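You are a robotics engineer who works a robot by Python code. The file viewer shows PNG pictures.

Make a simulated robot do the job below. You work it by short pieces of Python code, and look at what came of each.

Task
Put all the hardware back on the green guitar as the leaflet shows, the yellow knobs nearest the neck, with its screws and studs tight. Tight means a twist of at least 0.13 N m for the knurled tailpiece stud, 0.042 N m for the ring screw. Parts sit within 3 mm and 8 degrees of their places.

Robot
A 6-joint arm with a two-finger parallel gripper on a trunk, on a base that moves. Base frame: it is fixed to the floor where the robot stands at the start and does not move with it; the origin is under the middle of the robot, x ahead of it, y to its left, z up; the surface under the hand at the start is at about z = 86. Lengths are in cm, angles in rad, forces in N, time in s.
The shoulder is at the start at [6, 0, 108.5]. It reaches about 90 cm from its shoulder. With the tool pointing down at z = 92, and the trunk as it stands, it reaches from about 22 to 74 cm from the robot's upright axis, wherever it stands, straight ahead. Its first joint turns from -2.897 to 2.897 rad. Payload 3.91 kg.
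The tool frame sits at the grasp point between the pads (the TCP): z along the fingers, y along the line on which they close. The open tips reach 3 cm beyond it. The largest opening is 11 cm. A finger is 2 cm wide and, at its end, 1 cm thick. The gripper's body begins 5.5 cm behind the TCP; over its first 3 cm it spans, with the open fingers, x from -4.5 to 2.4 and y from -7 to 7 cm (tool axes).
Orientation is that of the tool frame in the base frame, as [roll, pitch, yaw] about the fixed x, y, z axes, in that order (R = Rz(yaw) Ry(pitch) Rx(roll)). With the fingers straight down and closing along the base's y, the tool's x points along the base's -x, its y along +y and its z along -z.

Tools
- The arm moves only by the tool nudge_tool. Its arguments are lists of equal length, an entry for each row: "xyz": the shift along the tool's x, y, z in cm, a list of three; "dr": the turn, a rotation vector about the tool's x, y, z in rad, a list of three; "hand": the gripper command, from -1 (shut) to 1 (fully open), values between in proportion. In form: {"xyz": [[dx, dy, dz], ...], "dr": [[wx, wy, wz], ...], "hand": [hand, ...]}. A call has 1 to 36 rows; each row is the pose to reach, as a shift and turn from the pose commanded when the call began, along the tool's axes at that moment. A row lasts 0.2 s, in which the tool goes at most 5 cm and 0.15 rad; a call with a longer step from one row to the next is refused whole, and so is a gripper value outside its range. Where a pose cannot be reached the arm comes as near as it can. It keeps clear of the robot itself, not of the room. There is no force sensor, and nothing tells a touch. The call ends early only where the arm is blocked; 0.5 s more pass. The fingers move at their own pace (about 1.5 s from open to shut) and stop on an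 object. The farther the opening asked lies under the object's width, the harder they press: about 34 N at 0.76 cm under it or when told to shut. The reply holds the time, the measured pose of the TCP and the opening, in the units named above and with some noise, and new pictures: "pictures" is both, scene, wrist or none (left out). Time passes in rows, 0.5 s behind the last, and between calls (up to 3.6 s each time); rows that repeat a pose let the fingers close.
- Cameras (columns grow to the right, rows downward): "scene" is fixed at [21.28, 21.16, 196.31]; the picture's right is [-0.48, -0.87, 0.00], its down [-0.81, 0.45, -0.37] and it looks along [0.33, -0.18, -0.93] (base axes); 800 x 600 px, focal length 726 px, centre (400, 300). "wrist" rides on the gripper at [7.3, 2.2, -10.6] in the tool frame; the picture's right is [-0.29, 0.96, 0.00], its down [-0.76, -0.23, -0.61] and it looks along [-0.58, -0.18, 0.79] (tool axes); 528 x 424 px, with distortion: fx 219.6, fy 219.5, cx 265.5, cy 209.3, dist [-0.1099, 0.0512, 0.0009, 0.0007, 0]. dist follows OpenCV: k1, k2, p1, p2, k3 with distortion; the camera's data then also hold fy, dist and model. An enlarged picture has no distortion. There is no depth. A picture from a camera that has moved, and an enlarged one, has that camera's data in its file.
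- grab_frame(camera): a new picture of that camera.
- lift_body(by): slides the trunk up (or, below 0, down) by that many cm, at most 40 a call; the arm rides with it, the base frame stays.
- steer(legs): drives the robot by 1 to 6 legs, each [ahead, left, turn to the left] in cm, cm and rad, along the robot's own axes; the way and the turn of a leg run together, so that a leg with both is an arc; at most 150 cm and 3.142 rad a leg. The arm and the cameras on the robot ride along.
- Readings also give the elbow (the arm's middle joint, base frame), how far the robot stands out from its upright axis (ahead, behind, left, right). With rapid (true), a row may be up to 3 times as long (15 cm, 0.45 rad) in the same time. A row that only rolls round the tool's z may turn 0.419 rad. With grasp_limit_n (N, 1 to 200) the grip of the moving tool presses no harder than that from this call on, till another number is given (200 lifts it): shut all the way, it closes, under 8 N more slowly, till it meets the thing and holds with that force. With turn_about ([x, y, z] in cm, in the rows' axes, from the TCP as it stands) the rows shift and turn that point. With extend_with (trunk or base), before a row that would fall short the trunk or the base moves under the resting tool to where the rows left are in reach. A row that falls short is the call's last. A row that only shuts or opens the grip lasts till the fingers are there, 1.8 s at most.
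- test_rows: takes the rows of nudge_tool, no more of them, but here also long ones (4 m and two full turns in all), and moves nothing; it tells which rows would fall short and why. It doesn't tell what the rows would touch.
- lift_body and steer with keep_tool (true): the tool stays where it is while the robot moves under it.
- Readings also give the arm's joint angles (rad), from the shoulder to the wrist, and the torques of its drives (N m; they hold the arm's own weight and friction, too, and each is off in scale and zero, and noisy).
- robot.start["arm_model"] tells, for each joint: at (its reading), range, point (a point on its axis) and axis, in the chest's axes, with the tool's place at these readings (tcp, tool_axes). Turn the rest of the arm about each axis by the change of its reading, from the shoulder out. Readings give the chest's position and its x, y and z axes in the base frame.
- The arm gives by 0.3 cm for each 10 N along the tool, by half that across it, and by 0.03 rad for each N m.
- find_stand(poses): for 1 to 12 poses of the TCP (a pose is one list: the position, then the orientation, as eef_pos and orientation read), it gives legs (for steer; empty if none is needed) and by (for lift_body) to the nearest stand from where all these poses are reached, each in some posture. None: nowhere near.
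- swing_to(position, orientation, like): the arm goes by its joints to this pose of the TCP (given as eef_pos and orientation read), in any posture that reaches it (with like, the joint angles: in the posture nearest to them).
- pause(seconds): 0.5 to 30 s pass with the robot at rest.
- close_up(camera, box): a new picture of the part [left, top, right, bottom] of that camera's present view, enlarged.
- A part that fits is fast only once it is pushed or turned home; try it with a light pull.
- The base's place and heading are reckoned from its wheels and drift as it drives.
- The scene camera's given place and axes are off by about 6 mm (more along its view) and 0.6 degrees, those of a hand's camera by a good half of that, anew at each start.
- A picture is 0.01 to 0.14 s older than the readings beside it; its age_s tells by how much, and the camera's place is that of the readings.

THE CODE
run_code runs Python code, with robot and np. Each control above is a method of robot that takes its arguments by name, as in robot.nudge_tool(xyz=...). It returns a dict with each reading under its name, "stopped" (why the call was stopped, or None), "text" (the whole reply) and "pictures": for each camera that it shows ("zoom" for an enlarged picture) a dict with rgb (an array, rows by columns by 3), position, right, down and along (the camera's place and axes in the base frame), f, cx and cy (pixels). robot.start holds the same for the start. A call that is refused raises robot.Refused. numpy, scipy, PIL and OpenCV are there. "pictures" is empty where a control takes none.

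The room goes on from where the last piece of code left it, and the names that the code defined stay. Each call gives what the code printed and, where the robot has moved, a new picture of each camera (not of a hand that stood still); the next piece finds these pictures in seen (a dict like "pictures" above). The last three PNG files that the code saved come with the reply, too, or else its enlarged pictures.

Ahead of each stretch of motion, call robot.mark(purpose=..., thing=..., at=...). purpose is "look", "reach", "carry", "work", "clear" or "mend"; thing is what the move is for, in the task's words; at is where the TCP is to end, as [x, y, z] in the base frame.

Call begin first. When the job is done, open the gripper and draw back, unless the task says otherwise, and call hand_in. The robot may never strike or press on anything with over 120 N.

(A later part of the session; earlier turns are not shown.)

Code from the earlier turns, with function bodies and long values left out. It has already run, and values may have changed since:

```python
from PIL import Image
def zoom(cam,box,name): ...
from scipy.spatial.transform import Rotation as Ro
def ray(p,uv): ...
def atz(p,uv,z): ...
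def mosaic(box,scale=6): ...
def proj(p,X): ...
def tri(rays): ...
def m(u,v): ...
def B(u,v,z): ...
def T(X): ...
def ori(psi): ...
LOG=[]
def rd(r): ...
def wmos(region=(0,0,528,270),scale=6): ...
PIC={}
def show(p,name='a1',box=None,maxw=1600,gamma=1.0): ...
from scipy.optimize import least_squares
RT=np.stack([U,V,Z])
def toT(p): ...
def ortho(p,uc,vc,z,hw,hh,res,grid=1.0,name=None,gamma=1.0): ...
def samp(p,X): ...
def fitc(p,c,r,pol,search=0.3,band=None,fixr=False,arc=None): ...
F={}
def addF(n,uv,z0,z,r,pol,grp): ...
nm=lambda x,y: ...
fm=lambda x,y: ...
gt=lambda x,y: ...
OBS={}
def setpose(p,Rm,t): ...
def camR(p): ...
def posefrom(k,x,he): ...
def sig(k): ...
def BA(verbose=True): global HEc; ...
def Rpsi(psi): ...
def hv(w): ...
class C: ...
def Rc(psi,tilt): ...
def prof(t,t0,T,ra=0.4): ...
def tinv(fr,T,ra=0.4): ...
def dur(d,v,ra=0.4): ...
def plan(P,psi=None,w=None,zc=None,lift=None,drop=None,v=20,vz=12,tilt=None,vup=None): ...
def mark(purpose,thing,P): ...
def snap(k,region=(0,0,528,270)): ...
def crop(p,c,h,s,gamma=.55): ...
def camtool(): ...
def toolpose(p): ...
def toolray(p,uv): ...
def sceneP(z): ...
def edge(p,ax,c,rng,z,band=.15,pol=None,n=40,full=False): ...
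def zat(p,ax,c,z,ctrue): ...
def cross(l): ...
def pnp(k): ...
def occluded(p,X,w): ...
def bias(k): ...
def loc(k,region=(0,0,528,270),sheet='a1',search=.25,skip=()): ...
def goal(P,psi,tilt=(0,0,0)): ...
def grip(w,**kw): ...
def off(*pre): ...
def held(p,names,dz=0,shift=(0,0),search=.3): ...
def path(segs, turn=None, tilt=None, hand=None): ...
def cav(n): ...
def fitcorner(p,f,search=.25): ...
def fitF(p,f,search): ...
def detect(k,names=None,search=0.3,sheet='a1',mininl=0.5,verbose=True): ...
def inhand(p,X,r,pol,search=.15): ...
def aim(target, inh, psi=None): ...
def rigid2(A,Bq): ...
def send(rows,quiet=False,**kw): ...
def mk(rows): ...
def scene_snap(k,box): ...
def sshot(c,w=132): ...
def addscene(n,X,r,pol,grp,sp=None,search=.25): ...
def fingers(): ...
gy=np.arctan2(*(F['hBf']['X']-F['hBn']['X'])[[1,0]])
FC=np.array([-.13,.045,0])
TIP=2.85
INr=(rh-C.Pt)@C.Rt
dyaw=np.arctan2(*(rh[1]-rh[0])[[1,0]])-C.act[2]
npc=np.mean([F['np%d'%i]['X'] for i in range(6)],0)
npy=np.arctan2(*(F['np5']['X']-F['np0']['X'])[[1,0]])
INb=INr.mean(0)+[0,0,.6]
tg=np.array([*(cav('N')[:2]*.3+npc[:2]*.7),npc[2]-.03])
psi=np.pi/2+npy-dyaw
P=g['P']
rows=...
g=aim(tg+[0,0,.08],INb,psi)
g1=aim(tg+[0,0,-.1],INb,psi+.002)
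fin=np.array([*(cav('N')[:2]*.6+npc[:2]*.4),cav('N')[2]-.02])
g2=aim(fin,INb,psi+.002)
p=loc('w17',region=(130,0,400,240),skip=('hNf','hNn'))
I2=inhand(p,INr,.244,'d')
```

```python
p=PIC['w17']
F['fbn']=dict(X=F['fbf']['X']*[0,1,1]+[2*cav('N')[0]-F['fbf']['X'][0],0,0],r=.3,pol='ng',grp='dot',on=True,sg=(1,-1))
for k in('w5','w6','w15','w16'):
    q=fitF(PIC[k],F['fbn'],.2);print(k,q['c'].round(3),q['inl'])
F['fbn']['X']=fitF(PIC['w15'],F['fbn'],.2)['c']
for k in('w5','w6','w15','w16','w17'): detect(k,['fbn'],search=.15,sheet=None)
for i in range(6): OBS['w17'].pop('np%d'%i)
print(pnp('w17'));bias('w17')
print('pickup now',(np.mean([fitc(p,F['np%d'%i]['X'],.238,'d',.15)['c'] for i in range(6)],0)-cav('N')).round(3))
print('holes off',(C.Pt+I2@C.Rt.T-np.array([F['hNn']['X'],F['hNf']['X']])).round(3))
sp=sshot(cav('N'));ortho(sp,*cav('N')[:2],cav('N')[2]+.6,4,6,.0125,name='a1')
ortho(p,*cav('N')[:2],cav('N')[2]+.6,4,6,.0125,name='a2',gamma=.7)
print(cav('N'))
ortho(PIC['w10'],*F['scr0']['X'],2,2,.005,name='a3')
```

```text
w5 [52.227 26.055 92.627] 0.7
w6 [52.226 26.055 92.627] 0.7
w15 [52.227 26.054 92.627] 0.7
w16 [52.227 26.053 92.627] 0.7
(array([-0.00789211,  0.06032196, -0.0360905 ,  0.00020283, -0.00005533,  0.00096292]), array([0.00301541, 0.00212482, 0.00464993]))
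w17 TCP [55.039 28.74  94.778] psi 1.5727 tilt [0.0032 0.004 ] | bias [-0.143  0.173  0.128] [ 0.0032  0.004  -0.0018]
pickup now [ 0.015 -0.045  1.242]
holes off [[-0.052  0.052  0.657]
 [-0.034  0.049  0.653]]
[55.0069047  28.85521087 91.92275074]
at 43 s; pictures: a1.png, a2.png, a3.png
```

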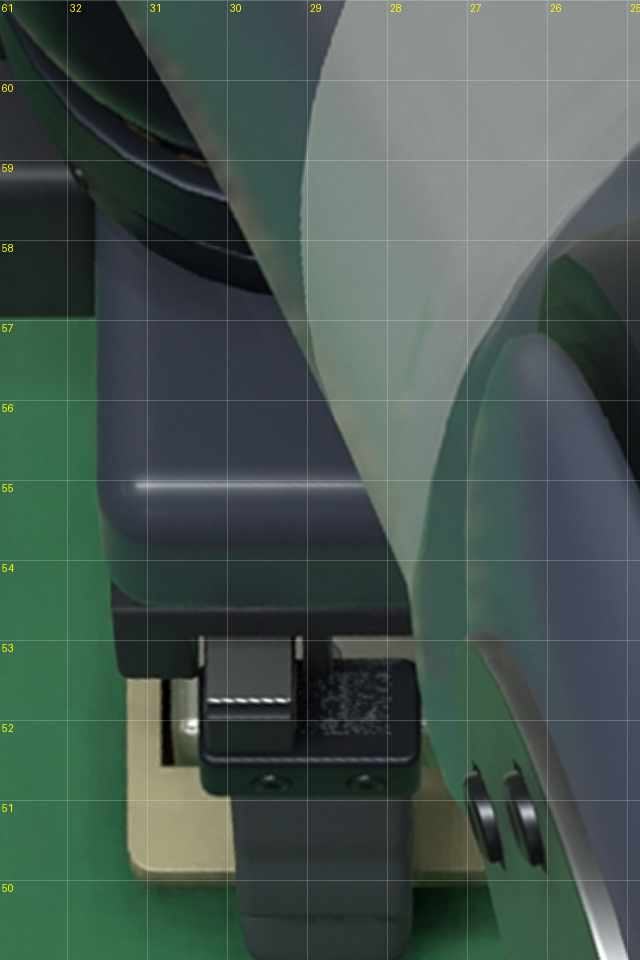

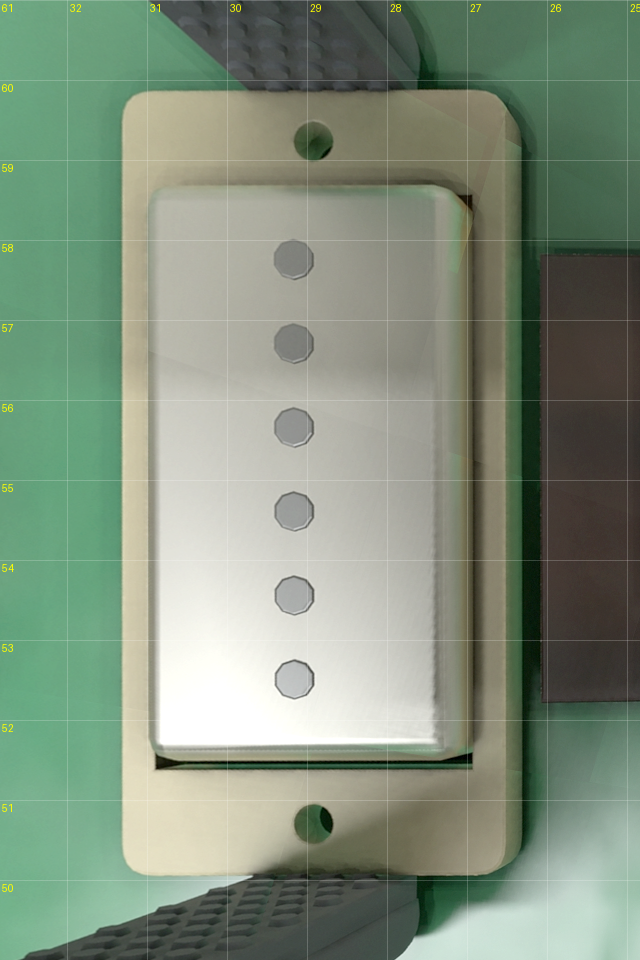

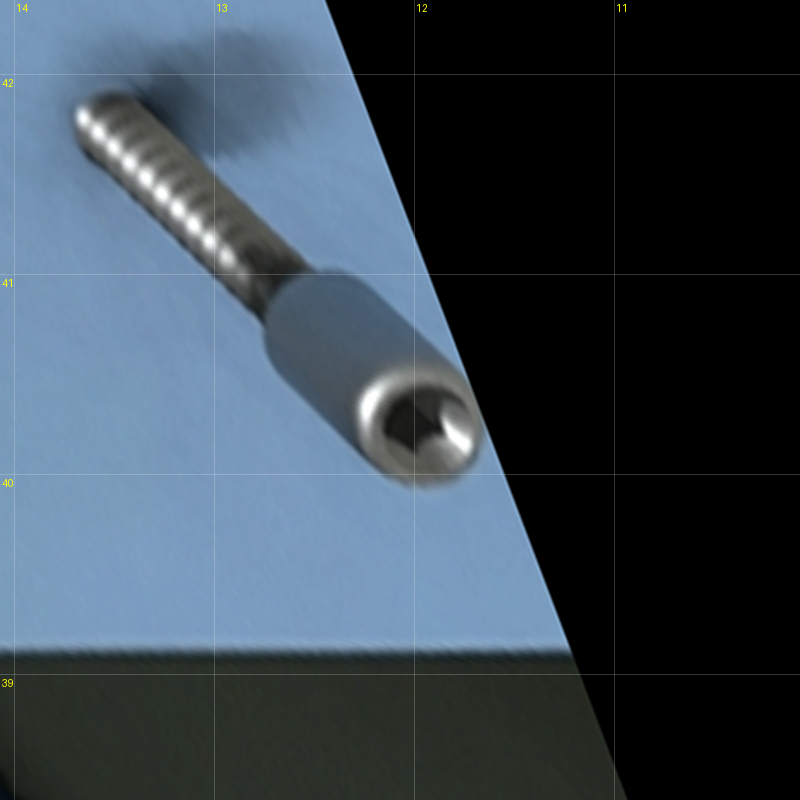

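```python
P=C.P+[.04,-.05,0]
r=send([(P,C.psi,C.tilt,C.w),(P,C.psi,C.tilt,C.w),(P,C.psi,C.tilt,10.7)])
rc=(F['rBf']['X']+F['rBn']['X'])/2
C.bias=np.array([-.04,.09,.06]);C.rb=np.array([.004,0,-.001])
g=goal(rc+[0,0,TIP-.53]-Rpsi(np.pi/2)@FC,np.pi/2);P=g['P']
rows=path([([C.P[0],C.P[1],99],12,2),([56,1,99],22,4),([P[0],P[1],99],20,1.),(P,11,0)],turn=(g['psi'],1,2),tilt=g['tilt'])
mark('reach','second pickup ring',P)
r=send(rows)
off('hN')
p=loc('w18');show(p,'a2')
print('fingers off',(C.Pt+C.Rt@(FC+[0,0,TIP])-rc).round(3))
sp=sshot(cav('N'));ortho(sp,*cav('N')[:2],cav('N')[2]+.6,4,6,.0125,name='a3')
for n in('hNn','hNf'):
    q=fitc(sp,F[n]['X']+[0,0,.6],.243,'d',.15);print(n,(q['c']-F[n]['X']).round(3),q['r'],q['inl'])
```

```text
t 43.4 rows 3 eef [55.09 28.54 94.66] eef-cmd [-0.13  0.03  0.01] w 10.73 q7 -1.267 tq [0.15, -15.33, -0.32, -5.05, -0.04, 0.08, 0.07] stopped None
t 48.3 rows 20 eef [ 67.55 -12.15  90.55] eef-cmd [-0.1  -0.   -0.01] w 10.73 q7 -2.077 tq [-0.05, -23.99, -0.34, -5.72, -0.06, -0.07, 0.07] stopped None
w18 5 marks, med 0.005 dx [-0.061 -0.004 -0.058] [ 0.0002  0.0006 -0.0003]
w18 TCP [ 67.58  -12.066  90.53 ] psi 1.5736 tilt [ 0.0005 -0.0024] | bias [-0.069  0.084 -0.032] [ 0.0045 -0.0024  0.0018]
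fingers off [-0.023 -0.005 -0.623]
hNn [ 0.043 -0.008  0.6  ] 0.2393538140470061 1.0
hNf [0.047 0.009 0.6  ] 0.24025998687870098 1.0
at 48 s; pictures: scene, wrist, a1.png, a2.png, a3.png
```

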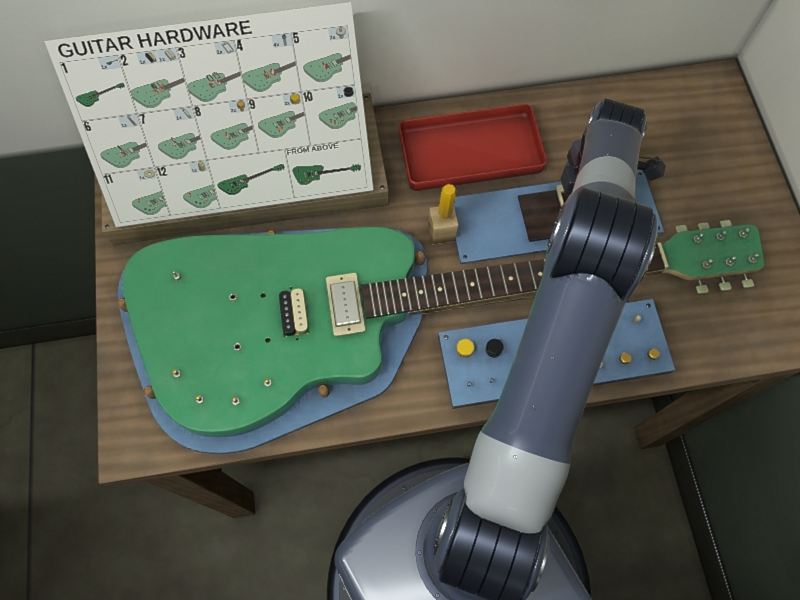

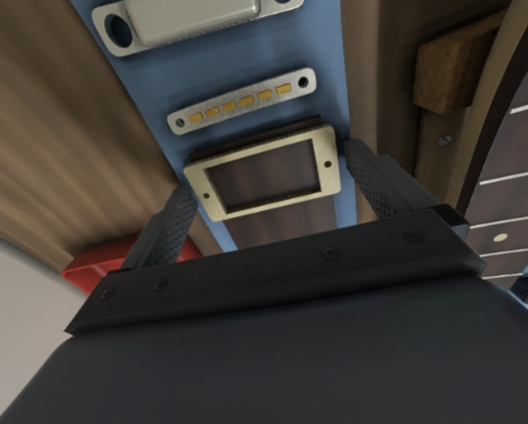

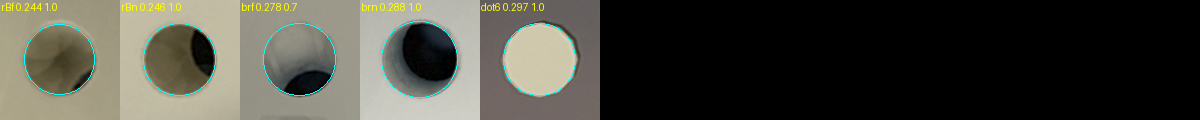

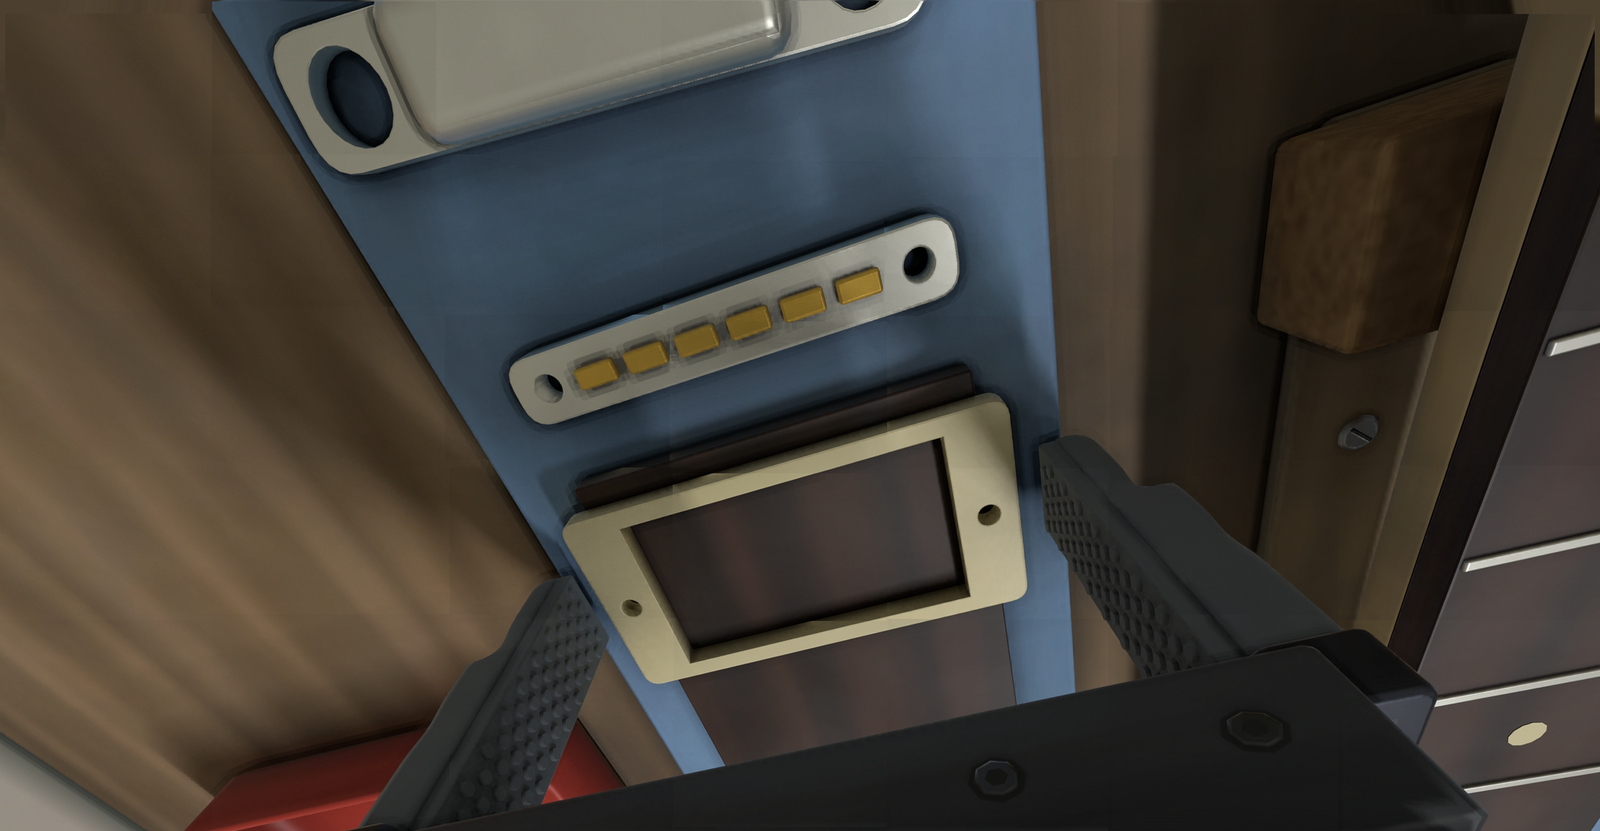

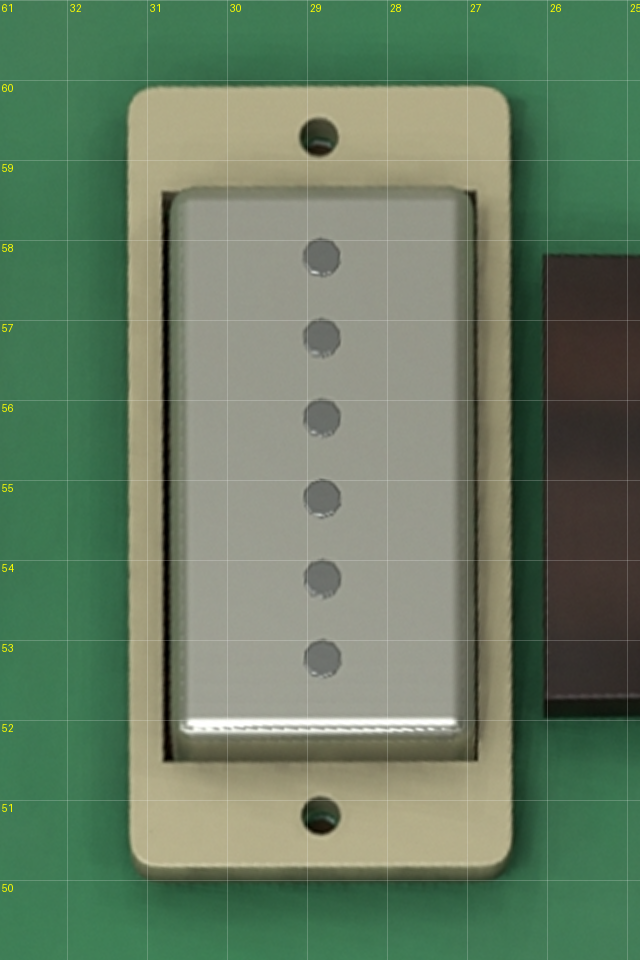

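```python
for n,h in(('rNn','hNn'),('rNf','hNf')): addscene(n,F[h]['X']+[0,0,.6],.243,'d','ringtop',sp,search=.15)
for i in range(6):
    o=F['np%d'%i];o['on']=False;addscene('nq%d'%i,o['X'],.238,'d','np',sp,search=.12)
r=grip(0)
off('rB')
p=loc('w19',region=(100,0,528,260))
rh=held(p,['rBn','rBf'],search=.2);INr=(rh-C.Pt)@C.Rt;print(INr)
dyaw=np.arctan2(*(rh[1]-rh[0])[[1,0]])-C.act[2];print(dyaw)
npc=np.mean([F[a+str(i)]['X'] for i in range(6) for a in('zk','zc')],0);npy=np.arctan2(*(F['zk5']['X']-F['zk0']['X'])[[1,0]])
print('pickup off',npc-cav('B'),npy,gy)
INb=INr.mean(0)+[0,0,.6]
tg=np.array([*npc[:2],npc[2]-.03]);psi=np.pi/2+npy-dyaw
C.bias=np.array([-.09,.12,.07]);C.rb=np.array([0.002,.002,-.002])
g=goal(tg+[0,0,.3]-Rpsi(psi)@INb,psi);P=g['P']
rows=path([([C.P[0],C.P[1],99],12,4.),([55.5,1,99],20,4),([P[0],P[1],99],21,1.),(P,6,0)],turn=(g['psi'],1,2),tilt=g['tilt'])
assert 9.6<LOG[-1]['grip_width']<9.8 and abs(dyaw)<.02
mark('carry','second pickup ring',P)
r=send(rows)
p=loc('w20');show(p,'a2')
print((inhand(p,INr,.244,'d')-INr).round(3))
print('bottom off',(C.Pt+C.Rt@INb-tg).round(3),psi)
```

```text
rNn [50.812 28.844 92.523] 0.239 1.0
rNf [59.293 28.867 92.523] 0.24 1.0
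nq0 [52.528 28.813 93.165] 0.238 0.81
nq1 [53.525 28.815 93.165] 0.236 0.81
nq2 [54.522 28.818 93.165] 0.238 0.82
nq3 [55.522 28.821 93.165] 0.237 0.82
nq4 [56.515 28.824 93.165] 0.239 0.9
nq5 [57.516 28.824 93.165] 0.238 0.8
t 49.4 rows 1 eef [ 67.52 -12.11  90.57] eef-cmd [-0.13  0.04  0.01] w 9.73 q7 -2.077 tq [0.24, -22.03, -0.25, -5.6, -0.19, -0.1, 0.04] stopped None
w19 1 marks, med 0.001 dx [-0.039  0.035  0.009] [0.0002 0.0002 0.    ]
w19 TCP [ 67.569 -11.996  90.619] psi 1.5742 tilt [ 0.0009 -0.0015] | bias [-0.08   0.154  0.056] [ 0.0049 -0.0015  0.0024]
rBn [ 63.257 -11.97   88.302] 0.246 0.87
rBf [ 71.774 -11.953  88.302] 0.245 1.0
[[-0.03861048  4.31526572  2.30976023]
 [-0.02719308 -4.20167837  2.32286811]]
-0.00036964083445630274
pickup off [-0.01990118  0.0062167   1.24      ] 0.0035916943471338493 0.0019326370839861306
t 54.5 rows 22 eef [55.02 36.81 96.19] eef-cmd [-0.1   0.11 -0.09] w 9.73 q7 -1.079 tq [0.22, -16.97, -0.37, -5.43, -0.02, 0.08, 0.0] stopped None
w20 21 marks, med 0.004 dx [-0.035  0.015  0.011] [-0.0009 -0.0005 -0.0001]
w20 TCP [55.047 36.879 96.279] psi 1.5736 tilt [-0.0001  0.0003] | bias [-0.075  0.183  0.   ] [ 0.0019  0.0023 -0.0032]
[[ 0.001 -0.002 -0.   ]
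 [ 0.002  0.001  0.001]]
bottom off [0.014 0.062 0.23 ] 1.5747576619764867
at 55 s; pictures: scene, wrist, a1.png, a2.png
```

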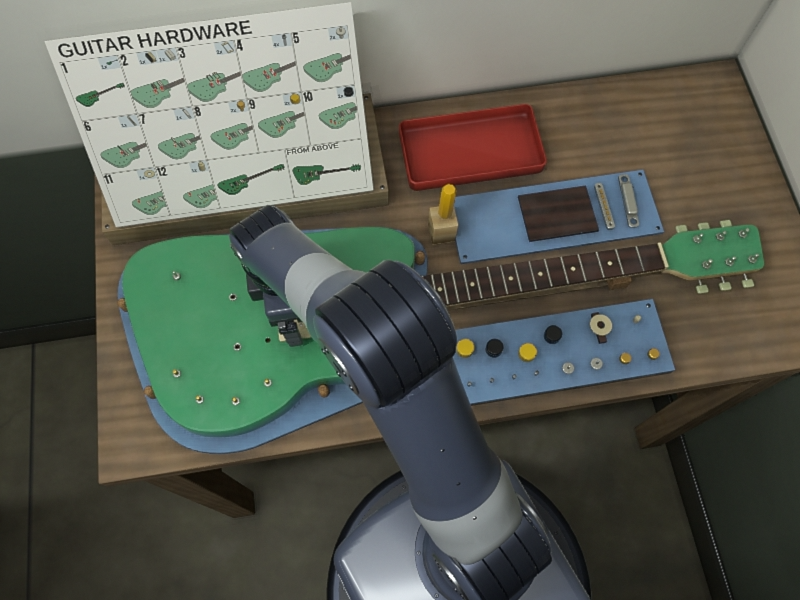

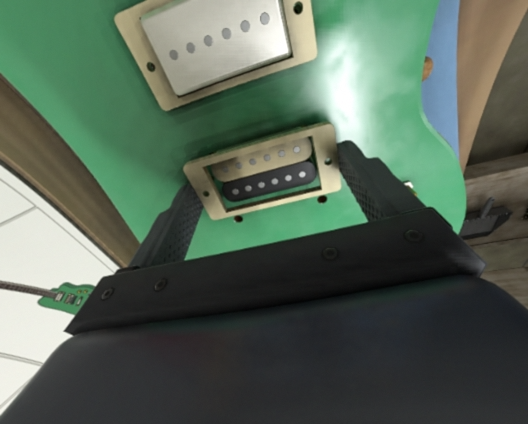

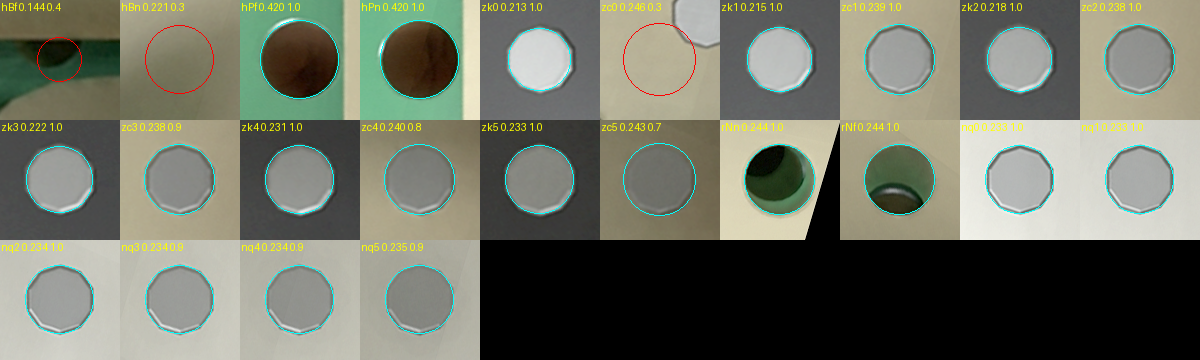

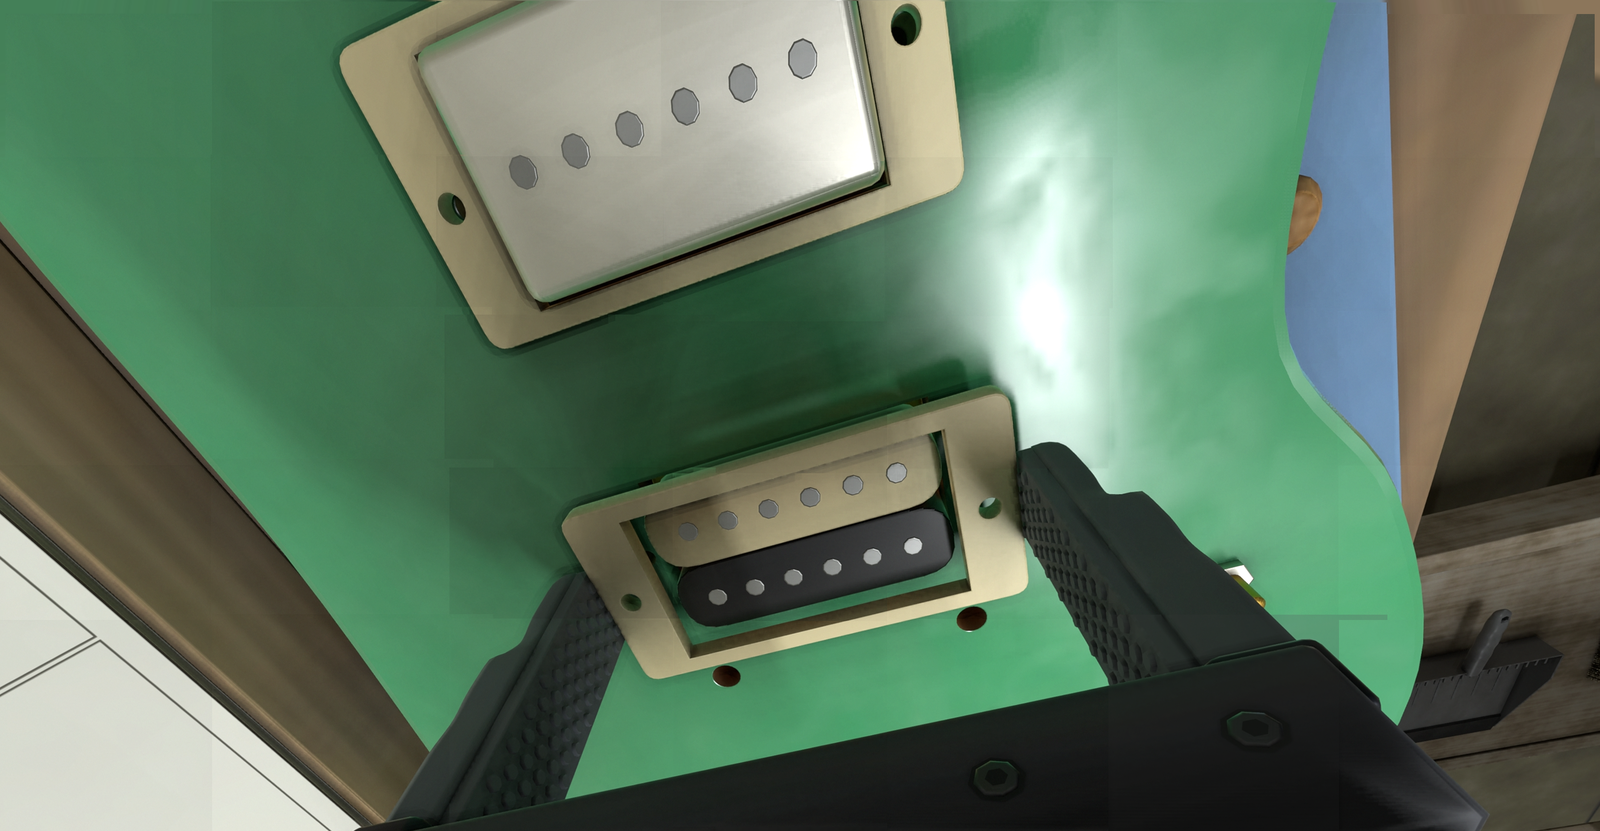

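```python
def byspan(I,L):
    o=camtool()[1];return o+(I-o)*L/np.linalg.norm(I[1]-I[0])
INr=byspan(INr,8.488);INb=INr.mean(0)+[0,0,.6];print(INr)
print('bottom off',(C.Pt+C.Rt@INb-tg).round(3))
for n in('brn','brf'):
    for k in('w18','w19'): q=fitF(PIC[k],F[n],.25);print(n,k,(q['c']-F[n]['X']).round(3),q['r'],q['inl'],q['con'])
g=aim(tg+[0,0,.06],INb,psi)
r=send(plan(**g,v=2))
p=loc('w21',region=(130,0,400,240),skip=('hBf','hBn'))
print('bottom off',(C.Pt+C.Rt@INb-tg).round(3),psi)
```

```text
[[-0.01531866  4.30812716  2.26628949]
 [-0.00394009 -4.17985517  2.27935279]]
bottom off [0.007 0.039 0.274]
brn w18 [-0.004  0.004  0.   ] 0.2866632769134415 1.0 83.88973881847761
brn w19 [ 0.001 -0.     0.   ] 0.28915550005754415 0.9777777777777777 83.31480501065718
brf w18 [ 0.009 -0.001  0.   ] 0.2764139434347579 0.7111111111111111 40.974851954888805
brf w19 [ 0.045 -0.006  0.   ] 0.27485887506140927 0.4888888888888889 36.530594035392
t 55.6 rows 3 eef [54.93 36.69 96.15] eef-cmd [-0.18  0.04  0.08] w 9.73 q7 -1.082 tq [-0.34, -16.93, -0.61, -5.27, -0.07, -0.07, 0.1] stopped None
w21 21 marks, med 0.004 dx [ 0.035 -0.1   -0.003] [-0.0001 -0.0005 -0.0008]
w21 TCP [55.117 36.734 96.124] psi 1.5733 tilt [-0.0017 -0.0001] | bias [0.002 0.076 0.059] [ 0.0003  0.0019 -0.0046]
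bottom off [ 0.078 -0.111  0.119] 1.5747576619764867
at 56 s; pictures: scene, wrist, a1.png
```

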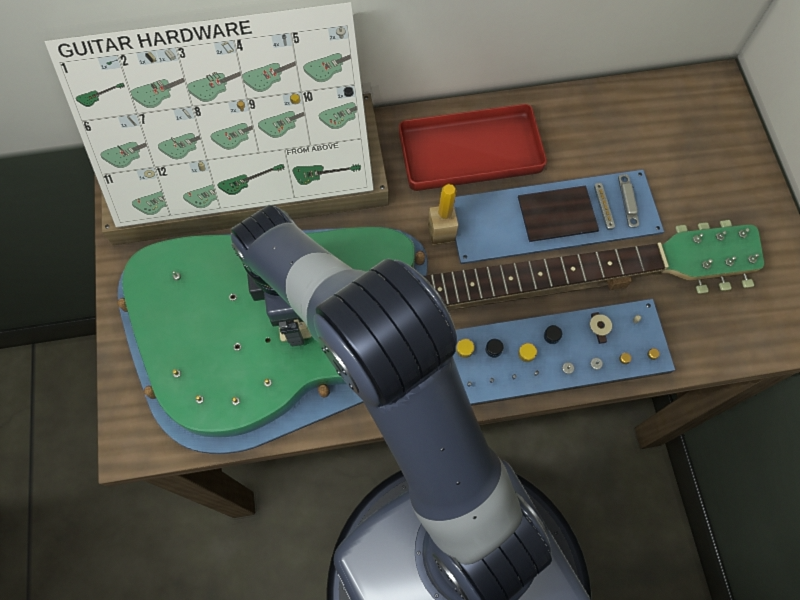

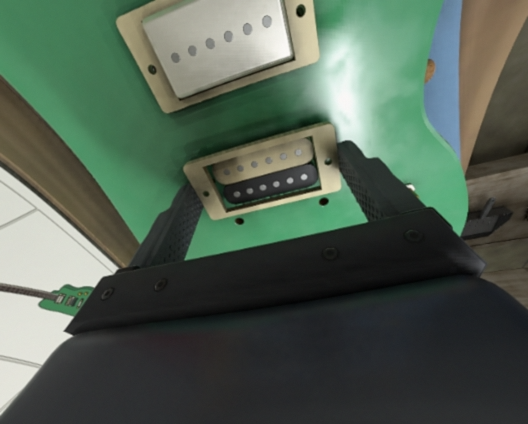

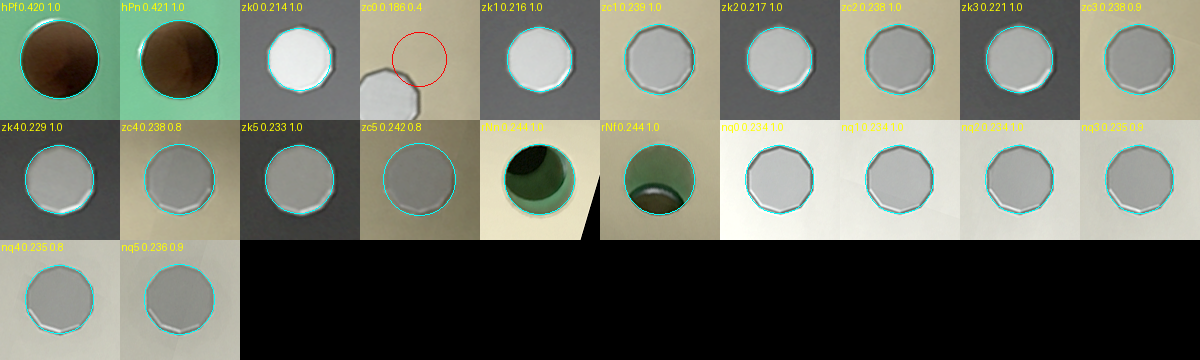

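```python
for i,s in enumerate((.5,1.0)):
    r=rd(robot.pause(seconds=s));print(r['t'],r['joint angles'],r['joint torques'],r['chest position'])
    p=loc('w22%d'%i,region=(130,0,400,240),skip=('hBf','hBn'),sheet=None)
    print('bottom off',(C.Pt+C.Rt@INb-tg).round(3))
for l in LOG[-8:]: print(l['t'],l['joint angles'],l['chest position'],l['trunk travel left (down, up)'])
```

```text
56.1 [-0.148, 0.63, 0.0, 1.604, -0.003, 0.908, -1.082] [0.27, -16.61, -0.39, -5.3, -0.03, 0.06, 0.04] [14.83, 9.67, 108.49]
w220 21 marks, med 0.004 dx [-0.016 -0.101 -0.05 ] [-0.0002 -0.0002 -0.0009]
w220 TCP [55.051 36.737 96.086] psi 1.5733 tilt [-0.0019  0.0001] | bias [-0.064  0.079  0.021] [ 0.0001  0.0021 -0.0046]
bottom off [ 0.011 -0.108  0.081]
57.1 [-0.148, 0.63, 0.0, 1.604, -0.003, 0.908, -1.082] [0.22, -16.61, -0.36, -5.22, -0.07, 0.05, 0.02] [14.83, 9.67, 108.49]
w221 21 marks, med 0.004 dx [-0.015 -0.102 -0.05 ] [-0.0002 -0.0002 -0.0009]
w221 TCP [55.052 36.736 96.086] psi 1.5734 tilt [-0.0019  0.0002] | bias [-0.064  0.079  0.021] [ 0.0001  0.0022 -0.0045]
bottom off [ 0.012 -0.109  0.08 ]
42.5 [0.03, 0.597, 0.0, 1.719, 0.003, 0.827, -1.264] [14.81, 9.67, 108.49] [-52.5, 6.5]
43.4 [0.031, 0.597, 0.0, 1.719, 0.005, 0.827, -1.267] [14.82, 9.67, 108.48] [-52.5, 6.5]
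48.3 [0.846, 1.042, 0.0, 1.012, 0.0, 1.082, -2.077] [14.86, 9.57, 108.6] [-52.5, 6.5]
49.4 [0.846, 1.042, 0.0, 1.012, -0.002, 1.084, -2.077] [14.85, 9.58, 108.61] [-52.5, 6.5]
54.5 [-0.152, 0.628, 0.0, 1.599, -0.003, 0.915, -1.079] [14.83, 9.67, 108.49] [-52.5, 6.5]
55.6 [-0.148, 0.63, 0.0, 1.604, -0.003, 0.908, -1.082] [14.83, 9.67, 108.49] [-52.5, 6.5]
56.1 [-0.148, 0.63, 0.0, 1.604, -0.003, 0.908, -1.082] [14.83, 9.67, 108.49] [-52.5, 6.5]
57.1 [-0.148, 0.63, 0.0, 1.604, -0.003, 0.908, -1.082] [14.83, 9.67, 108.49] [-52.5, 6.5]
at 57 s; pictures: scene, wrist, 727_zoom.png, 728_zoom.png, 729_zoom.png
```

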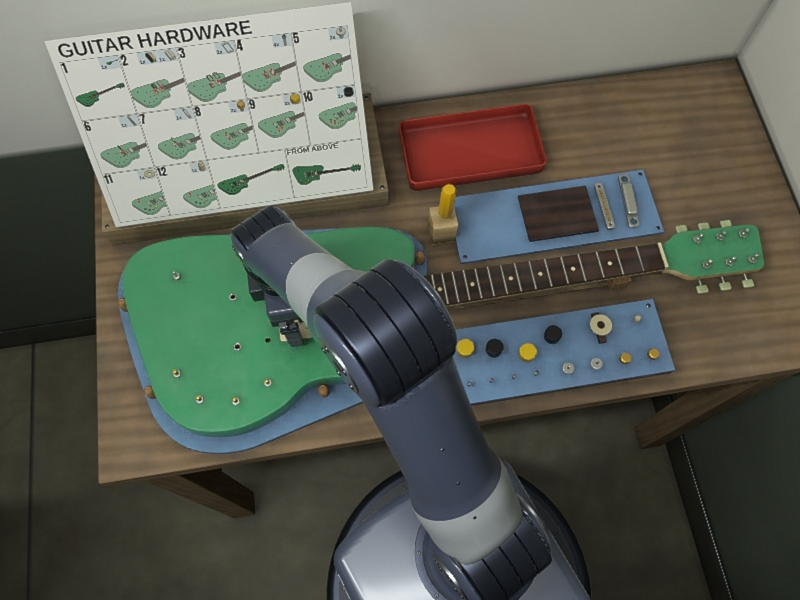

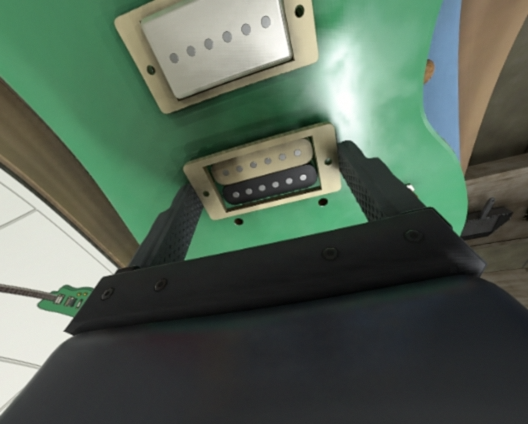

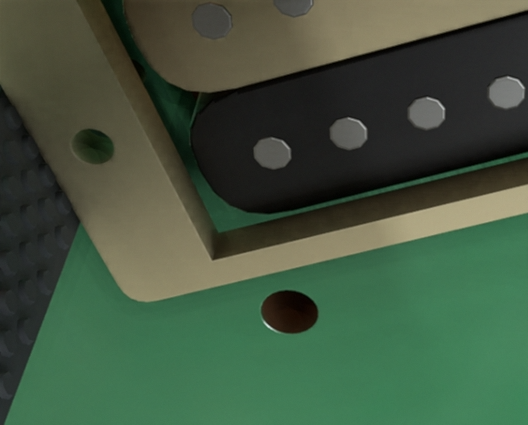

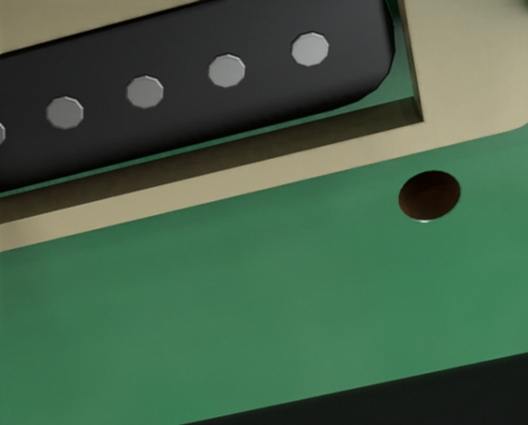

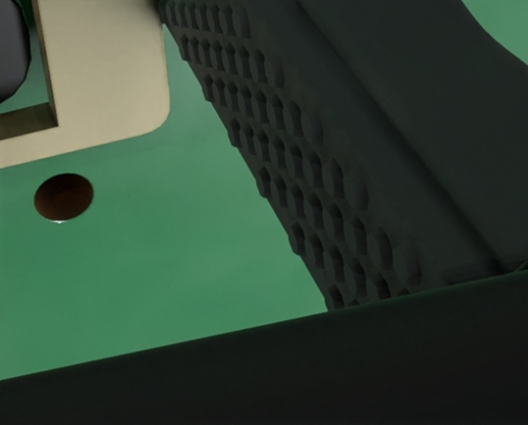

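```python
AM=robot.start['arm_model']
def fk(q):
    Rm=np.eye(3);t=np.zeros(3)
    for i in range(7):
        a=np.array(AM['axis'][i],float)
        if not a.any(): continue
        Ri=Ro.from_rotvec(a/np.linalg.norm(a)*(q[i]-AM['at'][i])).as_matrix();pt=np.array(AM['point'][i])
        t=t+Rm@(pt-Ri@pt);Rm=Rm@Ri
    return Rm@np.array(AM['tcp'])+t,Rm@np.array(AM['tool_axes']).T
CHEST=np.array([14.84,9.62,108.5])
def ik(P,Rt,q0):
    idx=[0,1,3,4,5,6]
    def f(x):
        q=np.zeros(7);q[idx]=x;p_,R_=fk(q)
        return np.concatenate([RT@(p_+CHEST)-P,20*Ro.from_matrix(RT@R_@Rt.T).as_rotvec()])
    return least_squares(f,np.array(q0)[idx]).x
prev=None
for k in PIC:
    p=PIC[k]
    if 'cmd' not in p: continue
    P,ps,tl,w=p['cmd'];l=p['reading'];qr=np.array(l['joint angles'])[[0,1,3,4,5,6]]
    qc=ik(P,Rc(ps,tl),l['joint angles']);qv=ik(*toolpose(p),l['joint angles'])
    print('%-5s'%k,'step',None if prev is None else ((qc-prev)*1000).round(0),'read-cmd',((qr-qc)*1000).round(1),'vis-cmd',((qv-qc)*1000).round(1),l['joint torques'][0]);prev=qc
```

```text
w2    step None read-cmd [-0.3 -8.   4.9 -2.1 -1.6  2. ] vis-cmd [-2.3 -2.5  2.8  1.2 -2.1  4. ] 0.18
w3    step [  -0.  139.   45.   -1. -182.   -1.] read-cmd [-1.9 -9.4 14.8 -1.5 -9.7  7. ] vis-cmd [-2.5 -5.8  8.2  2.2 -6.9  5.5] 0.22
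w4    step [ 0. -0.  0.  0.  0.  0.] read-cmd [ 0.1 -7.4 10.8 -1.5 -7.7  5. ] vis-cmd [-2.1 -4.3  6.9  0.  -6.4  6.2] -0.06
w5    step [-516. -342.  433.    2.  -91.  515.] read-cmd [-6.1 -7.1  6.1 -4.3 -1.1 12.3] vis-cmd [-7.3 -2.8  1.7 -3.6  0.  13.3] 0.09
w6    step [ 5.  5.  2. -0. -7. -6.] read-cmd [-5.7 -6.8  5.1 -4.3 -1.4 13.5] vis-cmd [-7.  -1.8  0.3 -1.4  0.6 12.8] 0.16
w7    step [  1.  34.  12.   0. -46.  -2.] read-cmd [-2.3 -7.6  7.1 -1.4 -2.6  4.1] vis-cmd [-5.  -4.8  1.7 -0.7 -1.   5.1] -0.09
w8    step [ 596.  333. -506.   -2.  173.  981.] read-cmd [ 0.1 -3.3  7.6 -2.4 -2.8  1.4] vis-cmd [-1.4 -3.9  9.5 -2.4 -8.   2.8] 0.15
w9    step [ 0.  0. -0. -0. -0.  0.] read-cmd [ 0.1 -5.3  7.6 -2.4 -0.8  2.4] vis-cmd [-1.5 -4.1 10.3 -2.6 -7.3  3.1] 0.05
w10   step [ -793.  -304.   377.     1.   -74. -2356.] read-cmd [ 1.5 -6.5  6.   6.2 -0.9 -2.9] vis-cmd [-2.5 -2.1 -2.1  6.5  5.8  0.8] -0.04
w11   step [ -2.   9.   1.   0. -10.   3.] read-cmd [-0.1 -3.8  5.   6.2 -2.6 -2.7] vis-cmd [-2.   0.9 -2.   6.1  2.8  0.1] -0.08
w12   step [ -1.  27.   9.   0. -36.   1.] read-cmd [-0.5 -6.9  8.8  4.1 -4.3 -1.6] vis-cmd [-2.9 -0.8 -0.6  5.8  1.8  1.2] 0.0
w13   step [ 896.  325. -475.   -2.  150.  680.] read-cmd [ 1.7 -5.2  8.4  3.9 -1.7 -4.5] vis-cmd [ 0.4 -2.3  0.7  6.4  2.9 -3.7] 0.49
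w14   step [ 0.  1.  3. -0. -4. -0.] read-cmd [ 3.3 -4.   5.5  2.9  0.9 -4.1] vis-cmd [ 0.7 -0.3  1.   4.9  3.1 -3.5] 0.09
w15   step [-715. -419.  575.    1. -158.  711.] read-cmd [ 3.7 -3.3  1.9  4.8  2.8 -2.8] vis-cmd [ 0.8 -0.8 -1.1  5.4  4.3 -0.1] 0.06
w16   step [-4.  7.  2.  0. -8.  2.] read-cmd [ 0.5 -5.9  5.2  4.8  4.1 -5.4] vis-cmd [-0.9 -0.7 -0.9  5.4  5.1 -4.9] -0.2
w17   step [  1.  28.   7.   0. -35.   3.] read-cmd [-0.7 -5.9  3.   2.8  4.3 -0.7] vis-cmd [-3.  -3.2  0.1  5.8  5.9  0.9] 0.29
w18   step [ 814.  447. -714.   -4.  266. -809.] read-cmd [ 1.7 -7.5 10.1  3.9 -6.3 -4.8] vis-cmd [ 1.1 -2.   5.2  5.7 -3.2 -5.5] -0.05
w19   step [-0.  0. -0. -0.  0.  0.] read-cmd [ 1.7 -7.5 10.1  1.9 -4.3 -4.8] vis-cmd [ 0.1 -4.   6.2  5.6 -1.2 -5.1] 0.24
w20   step [-993. -418.  593.    1. -175.  988.] read-cmd [-3.7 -4.   3.7  0.2  1.6  5.4] vis-cmd [-3.2  0.9 -1.6  3.5  1.9  4.2] 0.22
w21   step [ 1.  4.  2. -0. -6. -2.] read-cmd [-0.4 -5.5  6.3  0.2  0.5  4.3] vis-cmd [-1.   0.3 -2.9  1.4  4.2  4.7] -0.34
w220  step [0. 0. 0. 0. 0. 0.] read-cmd [-0.4 -5.5  6.3  0.2  0.5  4.3] vis-cmd [-1.8 -0.  -0.8  1.4  2.6  5.4] 0.27
w221  step [0. 0. 0. 0. 0. 0.] read-cmd [-0.4 -5.5  6.3  0.2  0.5  4.3] vis-cmd [-1.7 -0.  -0.8  1.4  2.7  5.4] 0.22
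at 57 s; pictures: none, as the robot has not moved
```

```python
def aimb(target,inh,b,psi=None):
    # like aim, but with the expected bias b in place of the last one
    g=aim(target,inh,psi);g['P']=g['P']+C.bias-np.array(b);return g
b=np.array([-.06,.115,.04])
g1=aimb(tg+[0,0,.06],INb,b);g2=aimb(tg+[0,0,-.3],INb,b)
r=send(path([(g1['P'],1.5,0),(g2['P'],1.2,0)]))
p=loc('w23',region=(130,0,400,240),skip=('hBf','hBn'))
I2=byspan(inhand(p,INr,.244,'d'),8.488);print((I2-INr).round(3))
print('bottom off',(C.Pt+C.Rt@INb-tg).round(3))
```

```text
t 58.5 rows 6 eef [55.06 36.87 95.71] eef-cmd [-0.04  0.14  0.04] w 9.73 q7 -1.08 tq [0.32, -16.32, -0.45, -5.47, -0.01, 0.0, -0.02] stopped None
w23 21 marks, med 0.005 dx [ 0.06  -0.012  0.004] [-0.0003 -0.      0.0001]
w23 TCP [55.086 36.835 95.757] psi 1.5734 tilt [-0.0013 -0.0011] | bias [-0.014  0.105  0.091] [ 0.0007  0.0009 -0.0045]
[[-0.001 -0.     0.004]
 [-0.004 -0.     0.005]]
bottom off [ 0.05  -0.009 -0.249]
at 59 s; pictures: scene, wrist, a1.png
```

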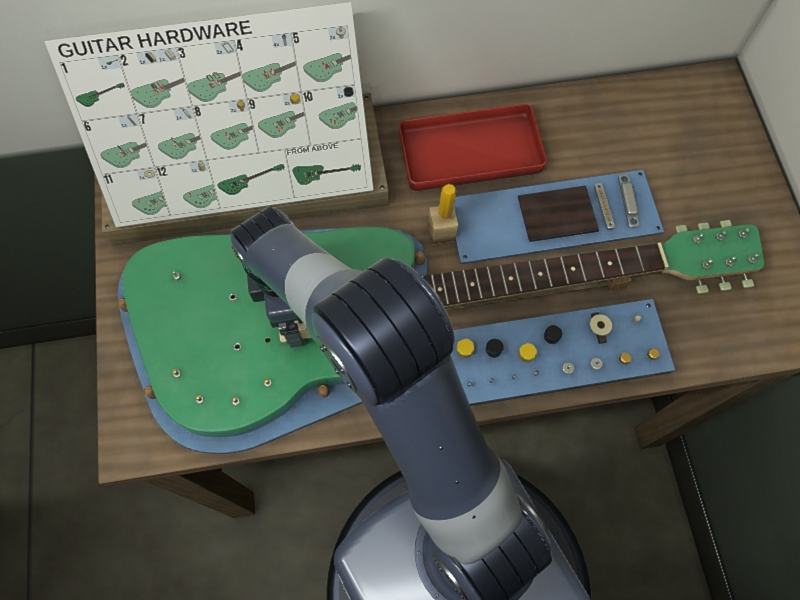

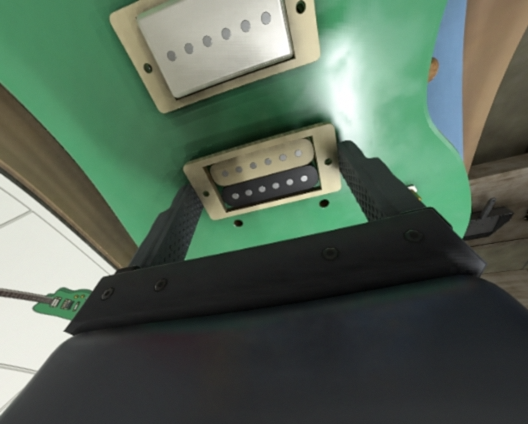

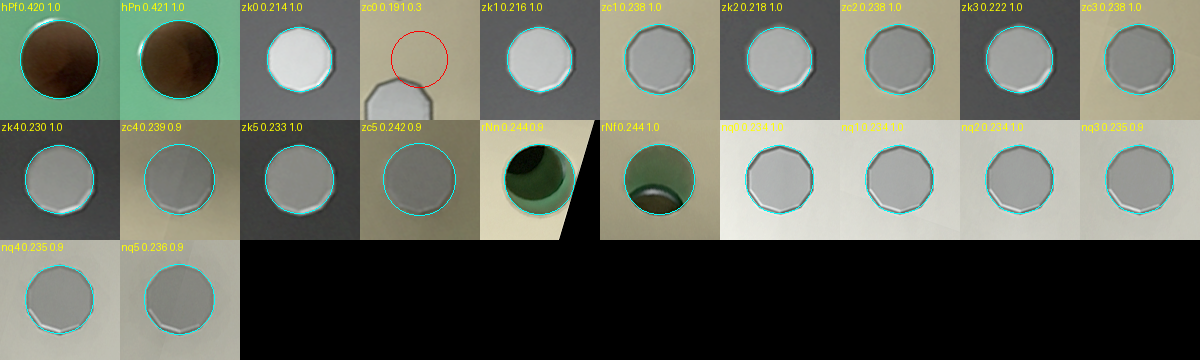

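```python
b=np.array([-.06,.13,.06])
g=aimb(cav('B')+[0,0,-.02],INb,b)
r=send(plan(**g,v=2.5))
p=loc('w24',region=(130,0,400,240),skip=('hBf','hBn')+tuple(a+str(i) for a in('zk','zc') for i in range(6)))
I2=byspan(inhand(p,INr,.244,'d'),8.488);print((I2-INr).round(3))
print('holes off',(C.Pt+I2@C.Rt.T-np.array([F['hBn']['X'],F['hBf']['X']])).round(3))
for i in range(4): print(F['scr%d'%i]['X'].round(3))
for k in('w1','w10','w12'):
    print(k,PIC[k]['position'])
a=[ortho(PIC[k],*F['scr0']['X'],2.5,2.5,.008,grid=.5) for k in('w1','w12')]
Image.fromarray(np.hstack(a)).save('a2.png')
```

```text
t 59.7 rows 4 eef [54.93 36.92 94.82] eef-cmd [-0.19  0.22  0.1 ] w 9.73 q7 -1.079 tq [-0.06, -16.04, -0.57, -4.95, 0.04, -0.07, 0.02] stopped None
w24 9 marks, med 0.003 dx [ 0.075 -0.12  -0.083] [-0.0007 -0.0001  0.0006]
w24 TCP [55.019 36.811 94.783] psi 1.5733 tilt [-0.0011 -0.002 ] | bias [-0.098  0.104  0.068] [ 0.0009 -0.     -0.0046]
[[ 0.001  0.    -0.002]
 [-0.001  0.    -0.001]]
holes off [[-0.041 -0.023  0.588]
 [-0.032 -0.027  0.59 ]]
[40.376 12.075 89.574]
[40.383  8.577 89.574]
[40.388  5.084 89.574]
[40.394  1.589 89.574]
w1 [ 39.27349337 -10.08703184 123.18678979]
w10 [ 61.8702236   34.54365718 107.21570797]
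w12 [ 61.83391152  34.67982769 105.28677704]
at 60 s; pictures: scene, wrist, a1.png, a2.png
```

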